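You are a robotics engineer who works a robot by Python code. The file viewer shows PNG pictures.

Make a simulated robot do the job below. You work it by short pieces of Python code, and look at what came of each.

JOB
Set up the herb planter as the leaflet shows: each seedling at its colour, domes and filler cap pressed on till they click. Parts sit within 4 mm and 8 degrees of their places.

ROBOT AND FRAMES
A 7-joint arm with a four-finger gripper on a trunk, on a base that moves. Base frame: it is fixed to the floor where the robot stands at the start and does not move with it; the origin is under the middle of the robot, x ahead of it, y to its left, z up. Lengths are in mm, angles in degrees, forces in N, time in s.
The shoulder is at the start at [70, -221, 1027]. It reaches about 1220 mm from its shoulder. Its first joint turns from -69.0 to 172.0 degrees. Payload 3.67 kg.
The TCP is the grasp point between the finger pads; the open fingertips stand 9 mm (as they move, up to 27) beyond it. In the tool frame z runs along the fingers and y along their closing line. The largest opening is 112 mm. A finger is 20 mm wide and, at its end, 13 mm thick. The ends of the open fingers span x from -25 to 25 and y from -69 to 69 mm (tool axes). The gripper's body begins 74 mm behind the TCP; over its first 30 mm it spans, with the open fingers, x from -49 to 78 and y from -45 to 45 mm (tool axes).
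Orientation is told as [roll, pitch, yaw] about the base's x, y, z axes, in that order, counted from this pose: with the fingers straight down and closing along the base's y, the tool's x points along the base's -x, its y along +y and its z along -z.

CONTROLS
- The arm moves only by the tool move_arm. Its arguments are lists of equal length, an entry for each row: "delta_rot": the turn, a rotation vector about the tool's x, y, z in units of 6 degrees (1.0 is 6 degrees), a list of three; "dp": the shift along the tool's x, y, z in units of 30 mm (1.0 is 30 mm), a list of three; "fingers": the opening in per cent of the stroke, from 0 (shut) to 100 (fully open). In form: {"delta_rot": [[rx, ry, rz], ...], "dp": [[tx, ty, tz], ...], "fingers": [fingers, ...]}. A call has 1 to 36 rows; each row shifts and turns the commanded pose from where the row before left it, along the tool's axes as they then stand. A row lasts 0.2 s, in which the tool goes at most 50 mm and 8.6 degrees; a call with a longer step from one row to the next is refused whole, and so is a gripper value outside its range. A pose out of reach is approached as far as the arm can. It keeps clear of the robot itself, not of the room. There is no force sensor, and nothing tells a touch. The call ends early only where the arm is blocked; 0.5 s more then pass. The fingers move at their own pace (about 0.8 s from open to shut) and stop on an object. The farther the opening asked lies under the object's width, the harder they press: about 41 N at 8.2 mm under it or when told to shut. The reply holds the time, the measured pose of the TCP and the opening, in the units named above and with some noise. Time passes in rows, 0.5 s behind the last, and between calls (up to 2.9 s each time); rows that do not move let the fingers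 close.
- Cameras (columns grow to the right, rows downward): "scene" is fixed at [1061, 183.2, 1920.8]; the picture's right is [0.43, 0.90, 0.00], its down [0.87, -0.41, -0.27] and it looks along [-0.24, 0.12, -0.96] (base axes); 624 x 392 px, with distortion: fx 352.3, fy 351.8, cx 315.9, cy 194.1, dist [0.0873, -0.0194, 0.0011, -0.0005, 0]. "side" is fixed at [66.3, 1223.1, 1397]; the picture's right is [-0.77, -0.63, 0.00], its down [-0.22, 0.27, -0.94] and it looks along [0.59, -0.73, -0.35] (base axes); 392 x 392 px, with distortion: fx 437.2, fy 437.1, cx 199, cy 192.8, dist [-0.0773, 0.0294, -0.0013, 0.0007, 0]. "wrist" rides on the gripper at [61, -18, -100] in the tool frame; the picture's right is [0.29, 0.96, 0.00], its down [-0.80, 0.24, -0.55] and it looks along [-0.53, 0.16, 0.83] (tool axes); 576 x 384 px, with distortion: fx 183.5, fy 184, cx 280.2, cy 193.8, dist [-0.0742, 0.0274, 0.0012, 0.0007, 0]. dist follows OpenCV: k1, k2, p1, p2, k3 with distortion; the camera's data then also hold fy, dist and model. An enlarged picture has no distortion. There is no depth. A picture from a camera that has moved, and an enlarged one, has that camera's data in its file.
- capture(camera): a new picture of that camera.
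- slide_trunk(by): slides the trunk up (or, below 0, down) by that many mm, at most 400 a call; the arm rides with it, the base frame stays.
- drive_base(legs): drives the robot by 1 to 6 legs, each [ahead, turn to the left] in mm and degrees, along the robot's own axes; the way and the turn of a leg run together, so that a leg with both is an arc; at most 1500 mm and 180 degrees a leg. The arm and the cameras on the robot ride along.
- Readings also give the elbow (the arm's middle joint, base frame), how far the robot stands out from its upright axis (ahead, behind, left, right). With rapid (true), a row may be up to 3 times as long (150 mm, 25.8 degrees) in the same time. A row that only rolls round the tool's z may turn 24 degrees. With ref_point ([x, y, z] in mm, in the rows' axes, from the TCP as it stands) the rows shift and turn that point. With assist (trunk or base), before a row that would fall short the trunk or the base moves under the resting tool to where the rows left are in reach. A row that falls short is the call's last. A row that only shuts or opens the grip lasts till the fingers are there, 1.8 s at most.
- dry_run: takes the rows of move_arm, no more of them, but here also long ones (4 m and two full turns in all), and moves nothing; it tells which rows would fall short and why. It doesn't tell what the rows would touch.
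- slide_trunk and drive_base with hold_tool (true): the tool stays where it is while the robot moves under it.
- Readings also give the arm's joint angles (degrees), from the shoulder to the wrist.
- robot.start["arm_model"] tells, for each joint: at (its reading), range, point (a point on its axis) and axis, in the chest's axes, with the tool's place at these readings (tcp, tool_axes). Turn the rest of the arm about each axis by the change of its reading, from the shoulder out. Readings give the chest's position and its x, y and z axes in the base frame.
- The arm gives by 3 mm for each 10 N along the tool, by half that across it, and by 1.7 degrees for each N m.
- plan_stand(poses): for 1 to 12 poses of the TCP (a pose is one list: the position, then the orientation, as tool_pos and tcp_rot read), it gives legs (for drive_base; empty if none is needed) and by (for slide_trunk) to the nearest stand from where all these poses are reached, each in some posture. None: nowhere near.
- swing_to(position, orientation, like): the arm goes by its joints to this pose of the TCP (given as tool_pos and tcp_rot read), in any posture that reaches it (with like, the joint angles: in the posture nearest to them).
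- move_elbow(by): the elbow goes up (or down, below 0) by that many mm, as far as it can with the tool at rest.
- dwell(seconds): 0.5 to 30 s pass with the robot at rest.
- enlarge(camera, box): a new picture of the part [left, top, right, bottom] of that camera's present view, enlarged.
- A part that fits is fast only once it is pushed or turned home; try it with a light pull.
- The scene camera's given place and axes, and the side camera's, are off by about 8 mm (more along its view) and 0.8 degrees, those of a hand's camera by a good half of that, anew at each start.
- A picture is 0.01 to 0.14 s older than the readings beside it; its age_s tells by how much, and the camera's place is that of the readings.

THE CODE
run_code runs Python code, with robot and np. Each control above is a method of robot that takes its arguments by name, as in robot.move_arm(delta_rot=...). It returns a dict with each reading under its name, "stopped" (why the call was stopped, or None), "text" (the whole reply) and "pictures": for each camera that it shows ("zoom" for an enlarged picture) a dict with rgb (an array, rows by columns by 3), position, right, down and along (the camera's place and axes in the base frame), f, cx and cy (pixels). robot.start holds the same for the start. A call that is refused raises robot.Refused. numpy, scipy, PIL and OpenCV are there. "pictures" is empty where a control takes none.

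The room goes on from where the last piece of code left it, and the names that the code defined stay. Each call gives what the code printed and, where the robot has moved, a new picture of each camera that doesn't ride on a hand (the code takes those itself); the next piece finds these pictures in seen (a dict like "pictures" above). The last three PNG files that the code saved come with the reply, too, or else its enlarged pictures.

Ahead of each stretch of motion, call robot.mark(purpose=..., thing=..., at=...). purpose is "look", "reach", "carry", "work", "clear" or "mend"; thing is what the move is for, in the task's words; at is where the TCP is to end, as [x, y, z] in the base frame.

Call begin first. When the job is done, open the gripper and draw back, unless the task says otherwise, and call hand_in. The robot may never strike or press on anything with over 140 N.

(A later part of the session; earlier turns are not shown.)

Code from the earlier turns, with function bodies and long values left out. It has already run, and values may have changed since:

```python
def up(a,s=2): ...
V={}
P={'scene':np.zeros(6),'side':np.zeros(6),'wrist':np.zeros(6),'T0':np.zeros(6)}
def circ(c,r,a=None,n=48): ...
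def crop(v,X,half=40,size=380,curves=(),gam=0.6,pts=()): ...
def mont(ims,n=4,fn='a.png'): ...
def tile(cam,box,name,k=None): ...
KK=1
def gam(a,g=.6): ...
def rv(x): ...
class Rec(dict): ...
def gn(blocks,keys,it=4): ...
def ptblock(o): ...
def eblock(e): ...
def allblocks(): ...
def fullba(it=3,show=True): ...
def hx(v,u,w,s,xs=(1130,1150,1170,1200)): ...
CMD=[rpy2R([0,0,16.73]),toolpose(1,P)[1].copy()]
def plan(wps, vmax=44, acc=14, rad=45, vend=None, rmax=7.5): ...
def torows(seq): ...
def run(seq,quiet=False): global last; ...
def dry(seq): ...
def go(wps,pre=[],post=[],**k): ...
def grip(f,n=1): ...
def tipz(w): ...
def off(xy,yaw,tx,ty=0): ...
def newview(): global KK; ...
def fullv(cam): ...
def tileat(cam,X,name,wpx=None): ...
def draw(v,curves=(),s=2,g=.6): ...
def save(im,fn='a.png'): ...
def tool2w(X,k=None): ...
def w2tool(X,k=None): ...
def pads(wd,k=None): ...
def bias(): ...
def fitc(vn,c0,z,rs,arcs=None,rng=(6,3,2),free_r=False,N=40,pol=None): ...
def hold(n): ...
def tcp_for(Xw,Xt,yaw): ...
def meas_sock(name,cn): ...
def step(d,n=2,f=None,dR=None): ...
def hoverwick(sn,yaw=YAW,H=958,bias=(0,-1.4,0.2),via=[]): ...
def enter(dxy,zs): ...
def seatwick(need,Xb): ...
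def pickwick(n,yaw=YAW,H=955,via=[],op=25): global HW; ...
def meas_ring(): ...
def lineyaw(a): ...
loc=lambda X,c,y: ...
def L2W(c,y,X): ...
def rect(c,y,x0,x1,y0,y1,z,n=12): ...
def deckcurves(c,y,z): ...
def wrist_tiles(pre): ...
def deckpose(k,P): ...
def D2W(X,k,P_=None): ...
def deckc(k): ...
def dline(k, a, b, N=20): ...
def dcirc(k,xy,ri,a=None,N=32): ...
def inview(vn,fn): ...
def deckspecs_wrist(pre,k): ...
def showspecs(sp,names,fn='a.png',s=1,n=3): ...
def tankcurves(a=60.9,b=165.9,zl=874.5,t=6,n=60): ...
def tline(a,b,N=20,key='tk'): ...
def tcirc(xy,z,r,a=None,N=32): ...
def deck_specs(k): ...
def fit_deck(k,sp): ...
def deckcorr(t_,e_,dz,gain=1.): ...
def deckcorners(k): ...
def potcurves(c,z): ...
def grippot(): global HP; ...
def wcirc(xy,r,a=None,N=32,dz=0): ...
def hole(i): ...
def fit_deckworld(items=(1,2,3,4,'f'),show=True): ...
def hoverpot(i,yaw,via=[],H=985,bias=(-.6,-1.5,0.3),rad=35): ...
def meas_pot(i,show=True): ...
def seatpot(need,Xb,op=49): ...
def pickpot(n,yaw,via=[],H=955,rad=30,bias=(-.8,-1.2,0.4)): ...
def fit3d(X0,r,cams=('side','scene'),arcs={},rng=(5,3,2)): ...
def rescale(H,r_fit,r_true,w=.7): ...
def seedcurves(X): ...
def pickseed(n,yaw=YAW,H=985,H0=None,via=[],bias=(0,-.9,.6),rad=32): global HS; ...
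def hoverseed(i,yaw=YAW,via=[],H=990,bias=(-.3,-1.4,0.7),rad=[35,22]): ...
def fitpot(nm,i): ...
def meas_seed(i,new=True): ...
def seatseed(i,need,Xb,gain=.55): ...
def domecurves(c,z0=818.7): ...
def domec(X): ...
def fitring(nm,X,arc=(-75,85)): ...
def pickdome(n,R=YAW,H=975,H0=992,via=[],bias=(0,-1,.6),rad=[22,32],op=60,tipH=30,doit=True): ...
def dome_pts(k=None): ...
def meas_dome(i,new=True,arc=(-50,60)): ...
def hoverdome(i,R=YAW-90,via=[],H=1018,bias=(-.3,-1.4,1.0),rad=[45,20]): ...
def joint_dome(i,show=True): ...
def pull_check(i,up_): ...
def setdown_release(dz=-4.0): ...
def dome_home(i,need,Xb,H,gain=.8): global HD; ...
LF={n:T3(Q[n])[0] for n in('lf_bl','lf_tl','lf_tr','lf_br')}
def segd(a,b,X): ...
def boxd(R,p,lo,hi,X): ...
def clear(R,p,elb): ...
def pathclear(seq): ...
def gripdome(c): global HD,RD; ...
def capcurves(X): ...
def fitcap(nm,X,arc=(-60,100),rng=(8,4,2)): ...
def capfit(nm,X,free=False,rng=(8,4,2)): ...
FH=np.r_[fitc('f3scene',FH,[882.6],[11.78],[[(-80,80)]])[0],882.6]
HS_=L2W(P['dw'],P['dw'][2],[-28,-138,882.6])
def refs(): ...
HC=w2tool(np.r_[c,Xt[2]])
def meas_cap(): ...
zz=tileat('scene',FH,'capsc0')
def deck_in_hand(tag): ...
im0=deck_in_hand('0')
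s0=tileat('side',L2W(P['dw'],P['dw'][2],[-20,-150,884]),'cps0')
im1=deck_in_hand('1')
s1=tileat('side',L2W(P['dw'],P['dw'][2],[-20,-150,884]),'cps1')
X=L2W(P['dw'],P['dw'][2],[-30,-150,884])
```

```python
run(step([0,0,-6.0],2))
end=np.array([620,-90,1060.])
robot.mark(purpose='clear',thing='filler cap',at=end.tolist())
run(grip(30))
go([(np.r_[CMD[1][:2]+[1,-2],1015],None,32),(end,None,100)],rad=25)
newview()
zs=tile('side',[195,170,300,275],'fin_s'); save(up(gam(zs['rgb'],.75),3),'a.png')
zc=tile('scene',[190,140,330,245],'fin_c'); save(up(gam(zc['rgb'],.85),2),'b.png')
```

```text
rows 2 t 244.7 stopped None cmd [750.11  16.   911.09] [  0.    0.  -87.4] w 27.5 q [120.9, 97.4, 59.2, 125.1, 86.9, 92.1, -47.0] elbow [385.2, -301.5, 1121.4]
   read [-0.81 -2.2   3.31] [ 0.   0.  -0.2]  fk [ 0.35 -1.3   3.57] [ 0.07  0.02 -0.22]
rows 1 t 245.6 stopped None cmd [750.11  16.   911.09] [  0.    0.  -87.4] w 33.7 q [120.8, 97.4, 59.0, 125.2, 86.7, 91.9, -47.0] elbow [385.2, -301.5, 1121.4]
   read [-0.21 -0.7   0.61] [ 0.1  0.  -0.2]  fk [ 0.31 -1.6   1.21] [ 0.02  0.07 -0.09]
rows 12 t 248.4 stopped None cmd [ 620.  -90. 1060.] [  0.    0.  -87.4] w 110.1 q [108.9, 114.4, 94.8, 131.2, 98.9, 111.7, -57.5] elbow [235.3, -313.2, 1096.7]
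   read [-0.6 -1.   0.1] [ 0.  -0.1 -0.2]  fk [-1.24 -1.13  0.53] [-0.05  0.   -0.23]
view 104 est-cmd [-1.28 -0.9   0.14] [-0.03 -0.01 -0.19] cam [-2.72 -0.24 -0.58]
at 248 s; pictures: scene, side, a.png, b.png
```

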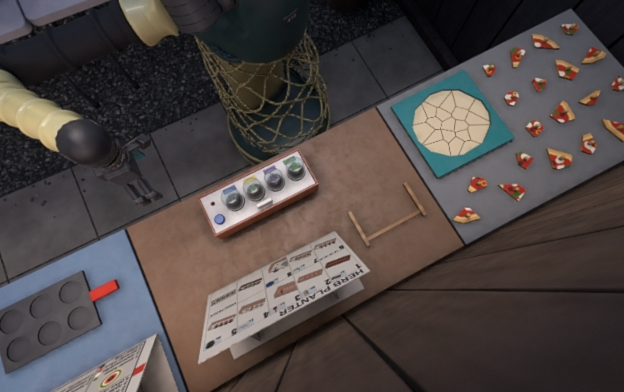

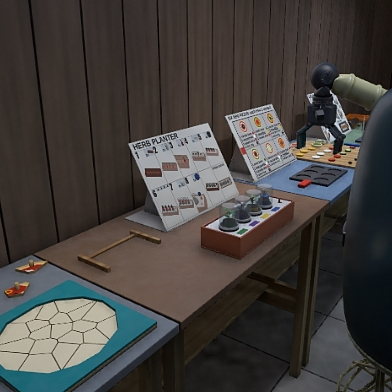

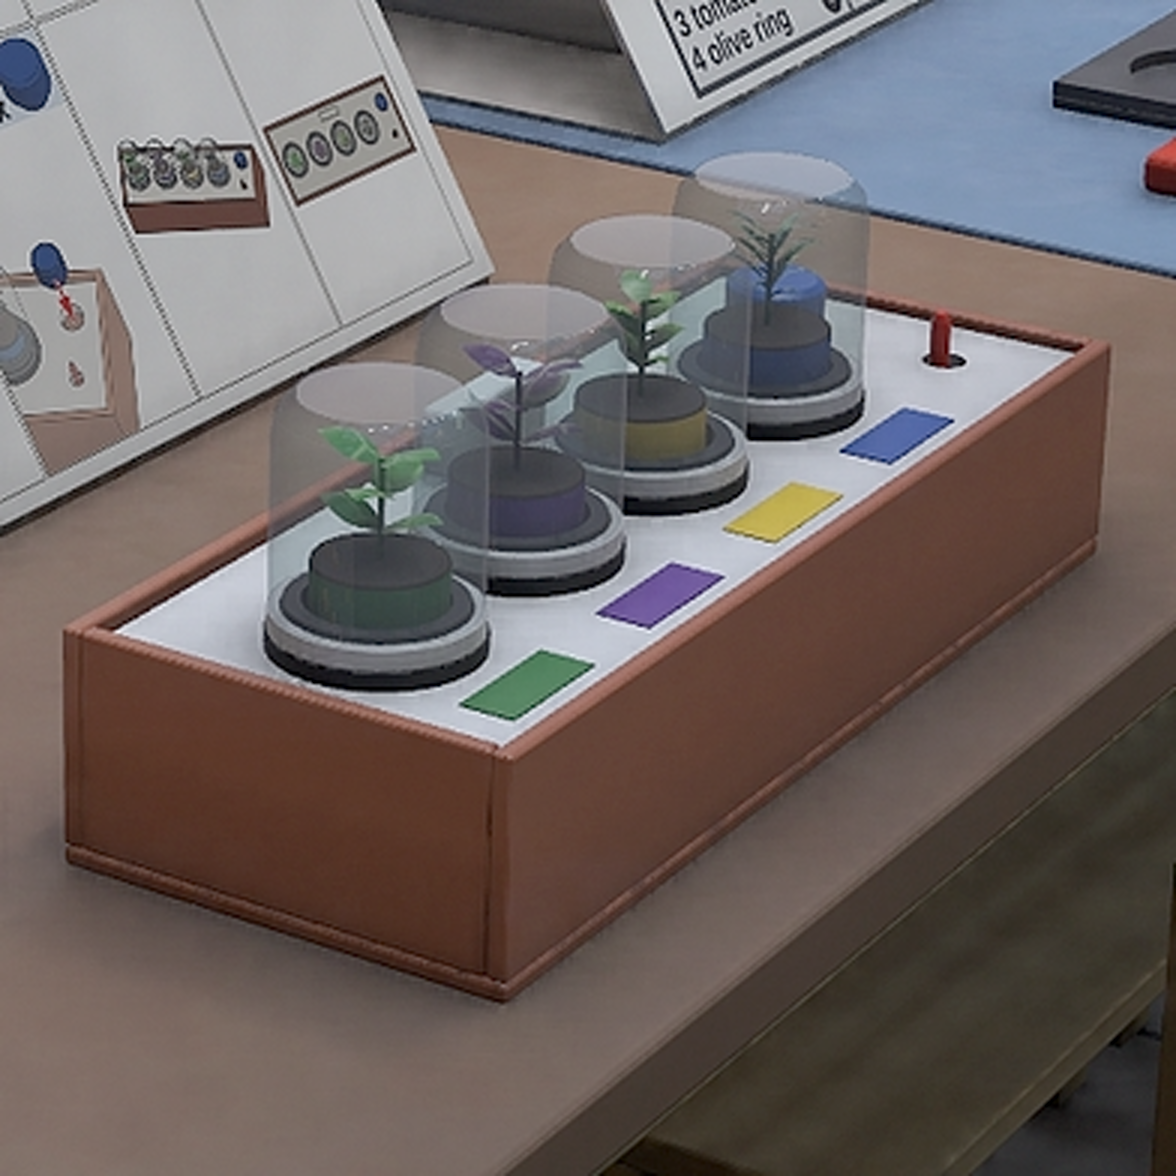

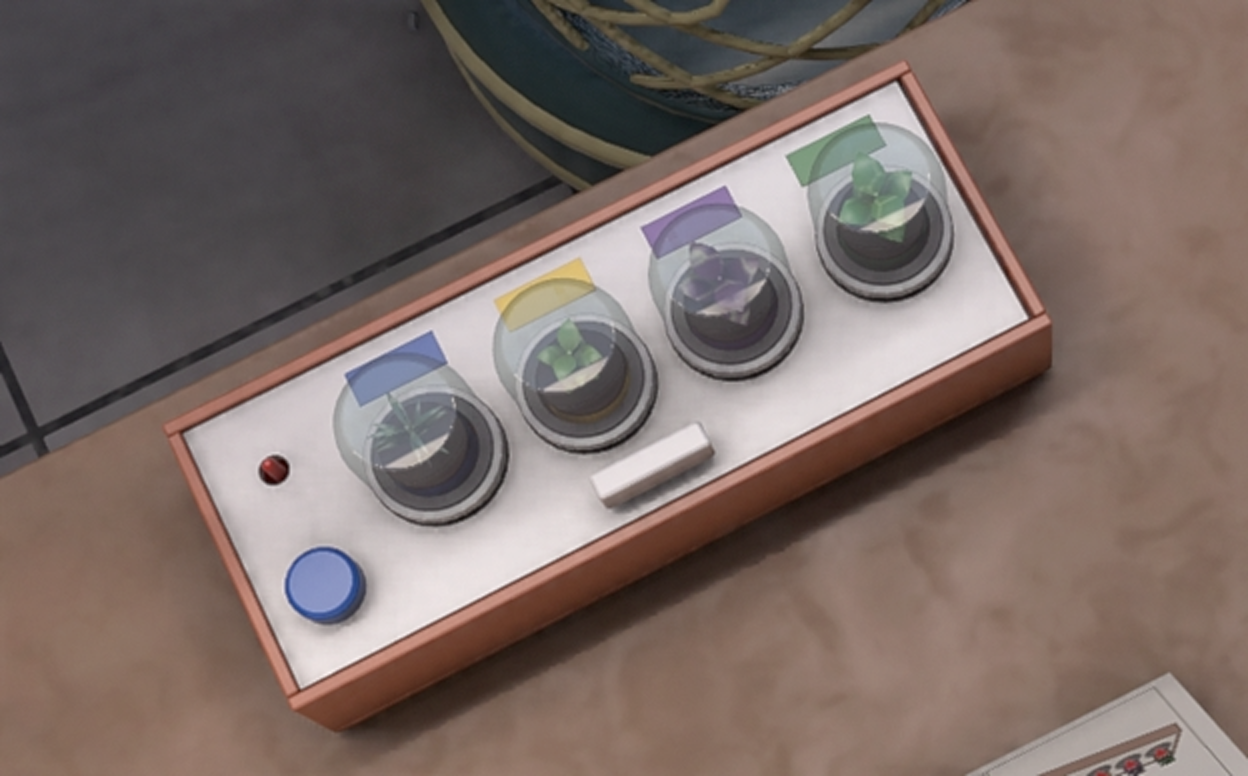

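```python
print('float hole',fit3d(HS_,6.29,arcs={'side':(-90,90),'scene':(-80,80)}),'expected',HS_)
ims=[]
for i in(1,2,3,4):
    X0=np.r_[hole(i)[:2],882.65]; X,e=fit3d(X0,29.0,arcs={'side':(-5,80),'scene':(-55,55)},rng=(3,2,2)); print('pot',i,'flange foot',X,X-hole(i),e)
    ims.append(crop(V['f3side'],X+[0,0,14],42,400,curves=[circ(X,29,(100,240),16)[0],circ(X+[0,0,11],28.3,(100,240),16)[0],circ(X+[0,0,24],18,(60,240),16)[0]],gam=.55))
X=np.r_[FH[:2],896.6]; zw=tileat('wrist',X,'fw',110); ims.append(crop(zw,X-[0,0,6],30,400,curves=capcurves(X)[:3],gam=.7))
zc=tileat('scene',X,'fc'); ims.append(crop(zc,X-[0,0,6],30,400,curves=capcurves(X)[:3],gam=.7))
zs=tileat('side',X,'fs'); ims.append(crop(zs,X-[0,0,6],30,400,curves=capcurves(X)[:2],gam=.7))
zl=tileat('side',LF['lf_tl'],'fl'); ims.append(crop(zl,LF['lf_tl'],40,400,curves=[np.linspace(LF['lf_tl'],LF['lf_bl'],60),np.linspace(LF['lf_tl'],LF['lf_tr'],80)]))
mont(ims,4)
```

```text
float hole (array([693.85,  12.33, 882.65]), [0.17, 0.16]) expected [693.74  13.34 882.6 ]
pot 1 flange foot [717.85  75.18 882.93] [-0.95 -1.41  0.33] [0.15, 0.09]
pot 2 flange foot [716.05 142.56 882.83] [ 0.44 -1.95  0.24] [0.07, 0.09]
pot 3 flange foot [712.74 211.32 883.58] [ 0.32 -1.11  0.99] [0.03, 0.64]
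pot 4 flange foot [709.4  280.49 882.9 ] [0.17 0.13 0.3 ] [0.09, 0.11]
at 248 s; pictures: a.png
```

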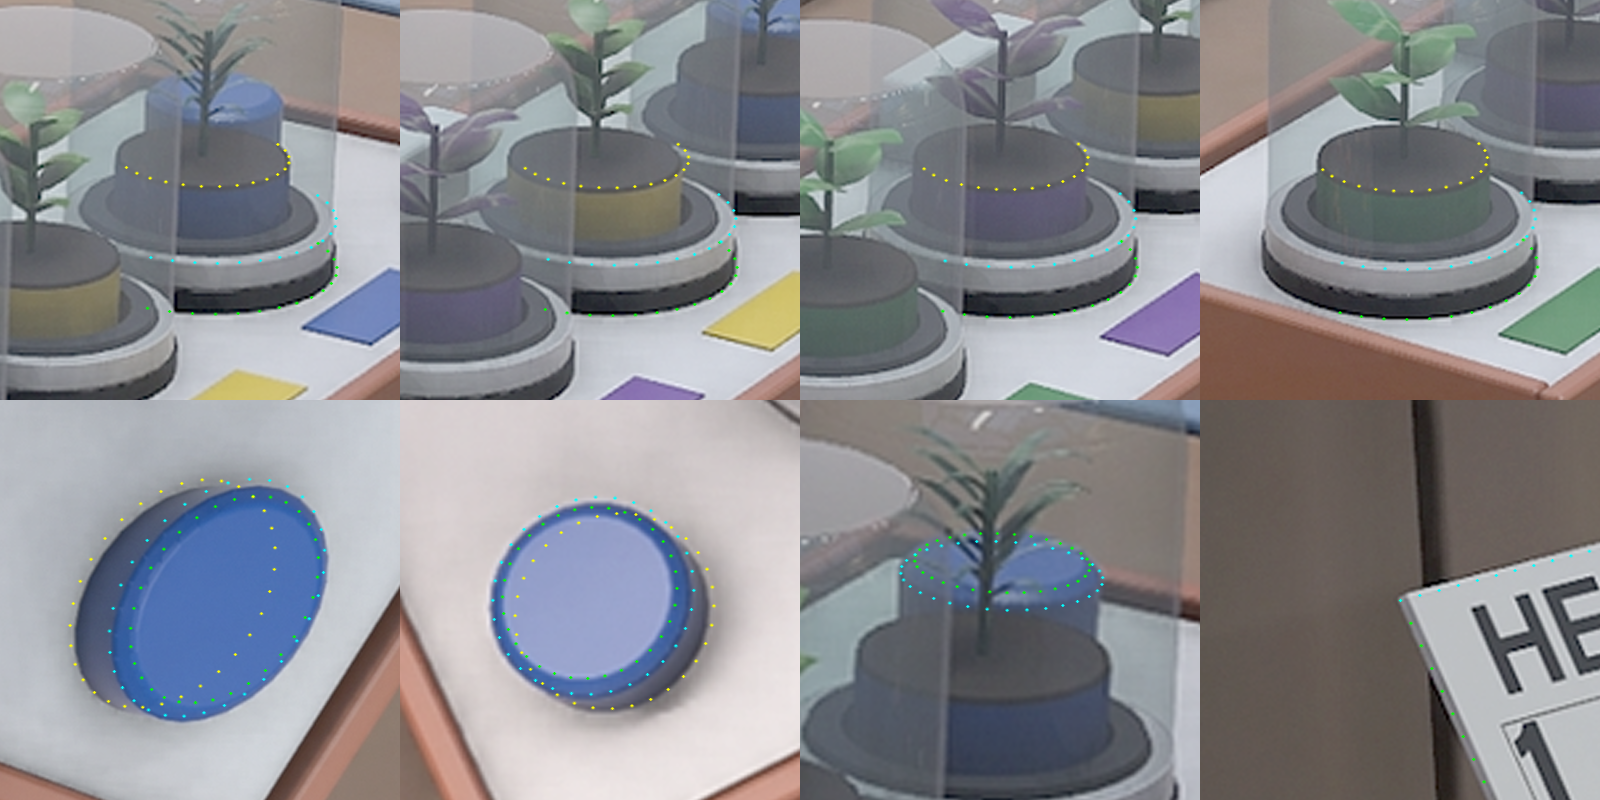

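Request:
hand_in()

```text
Handed in.
```

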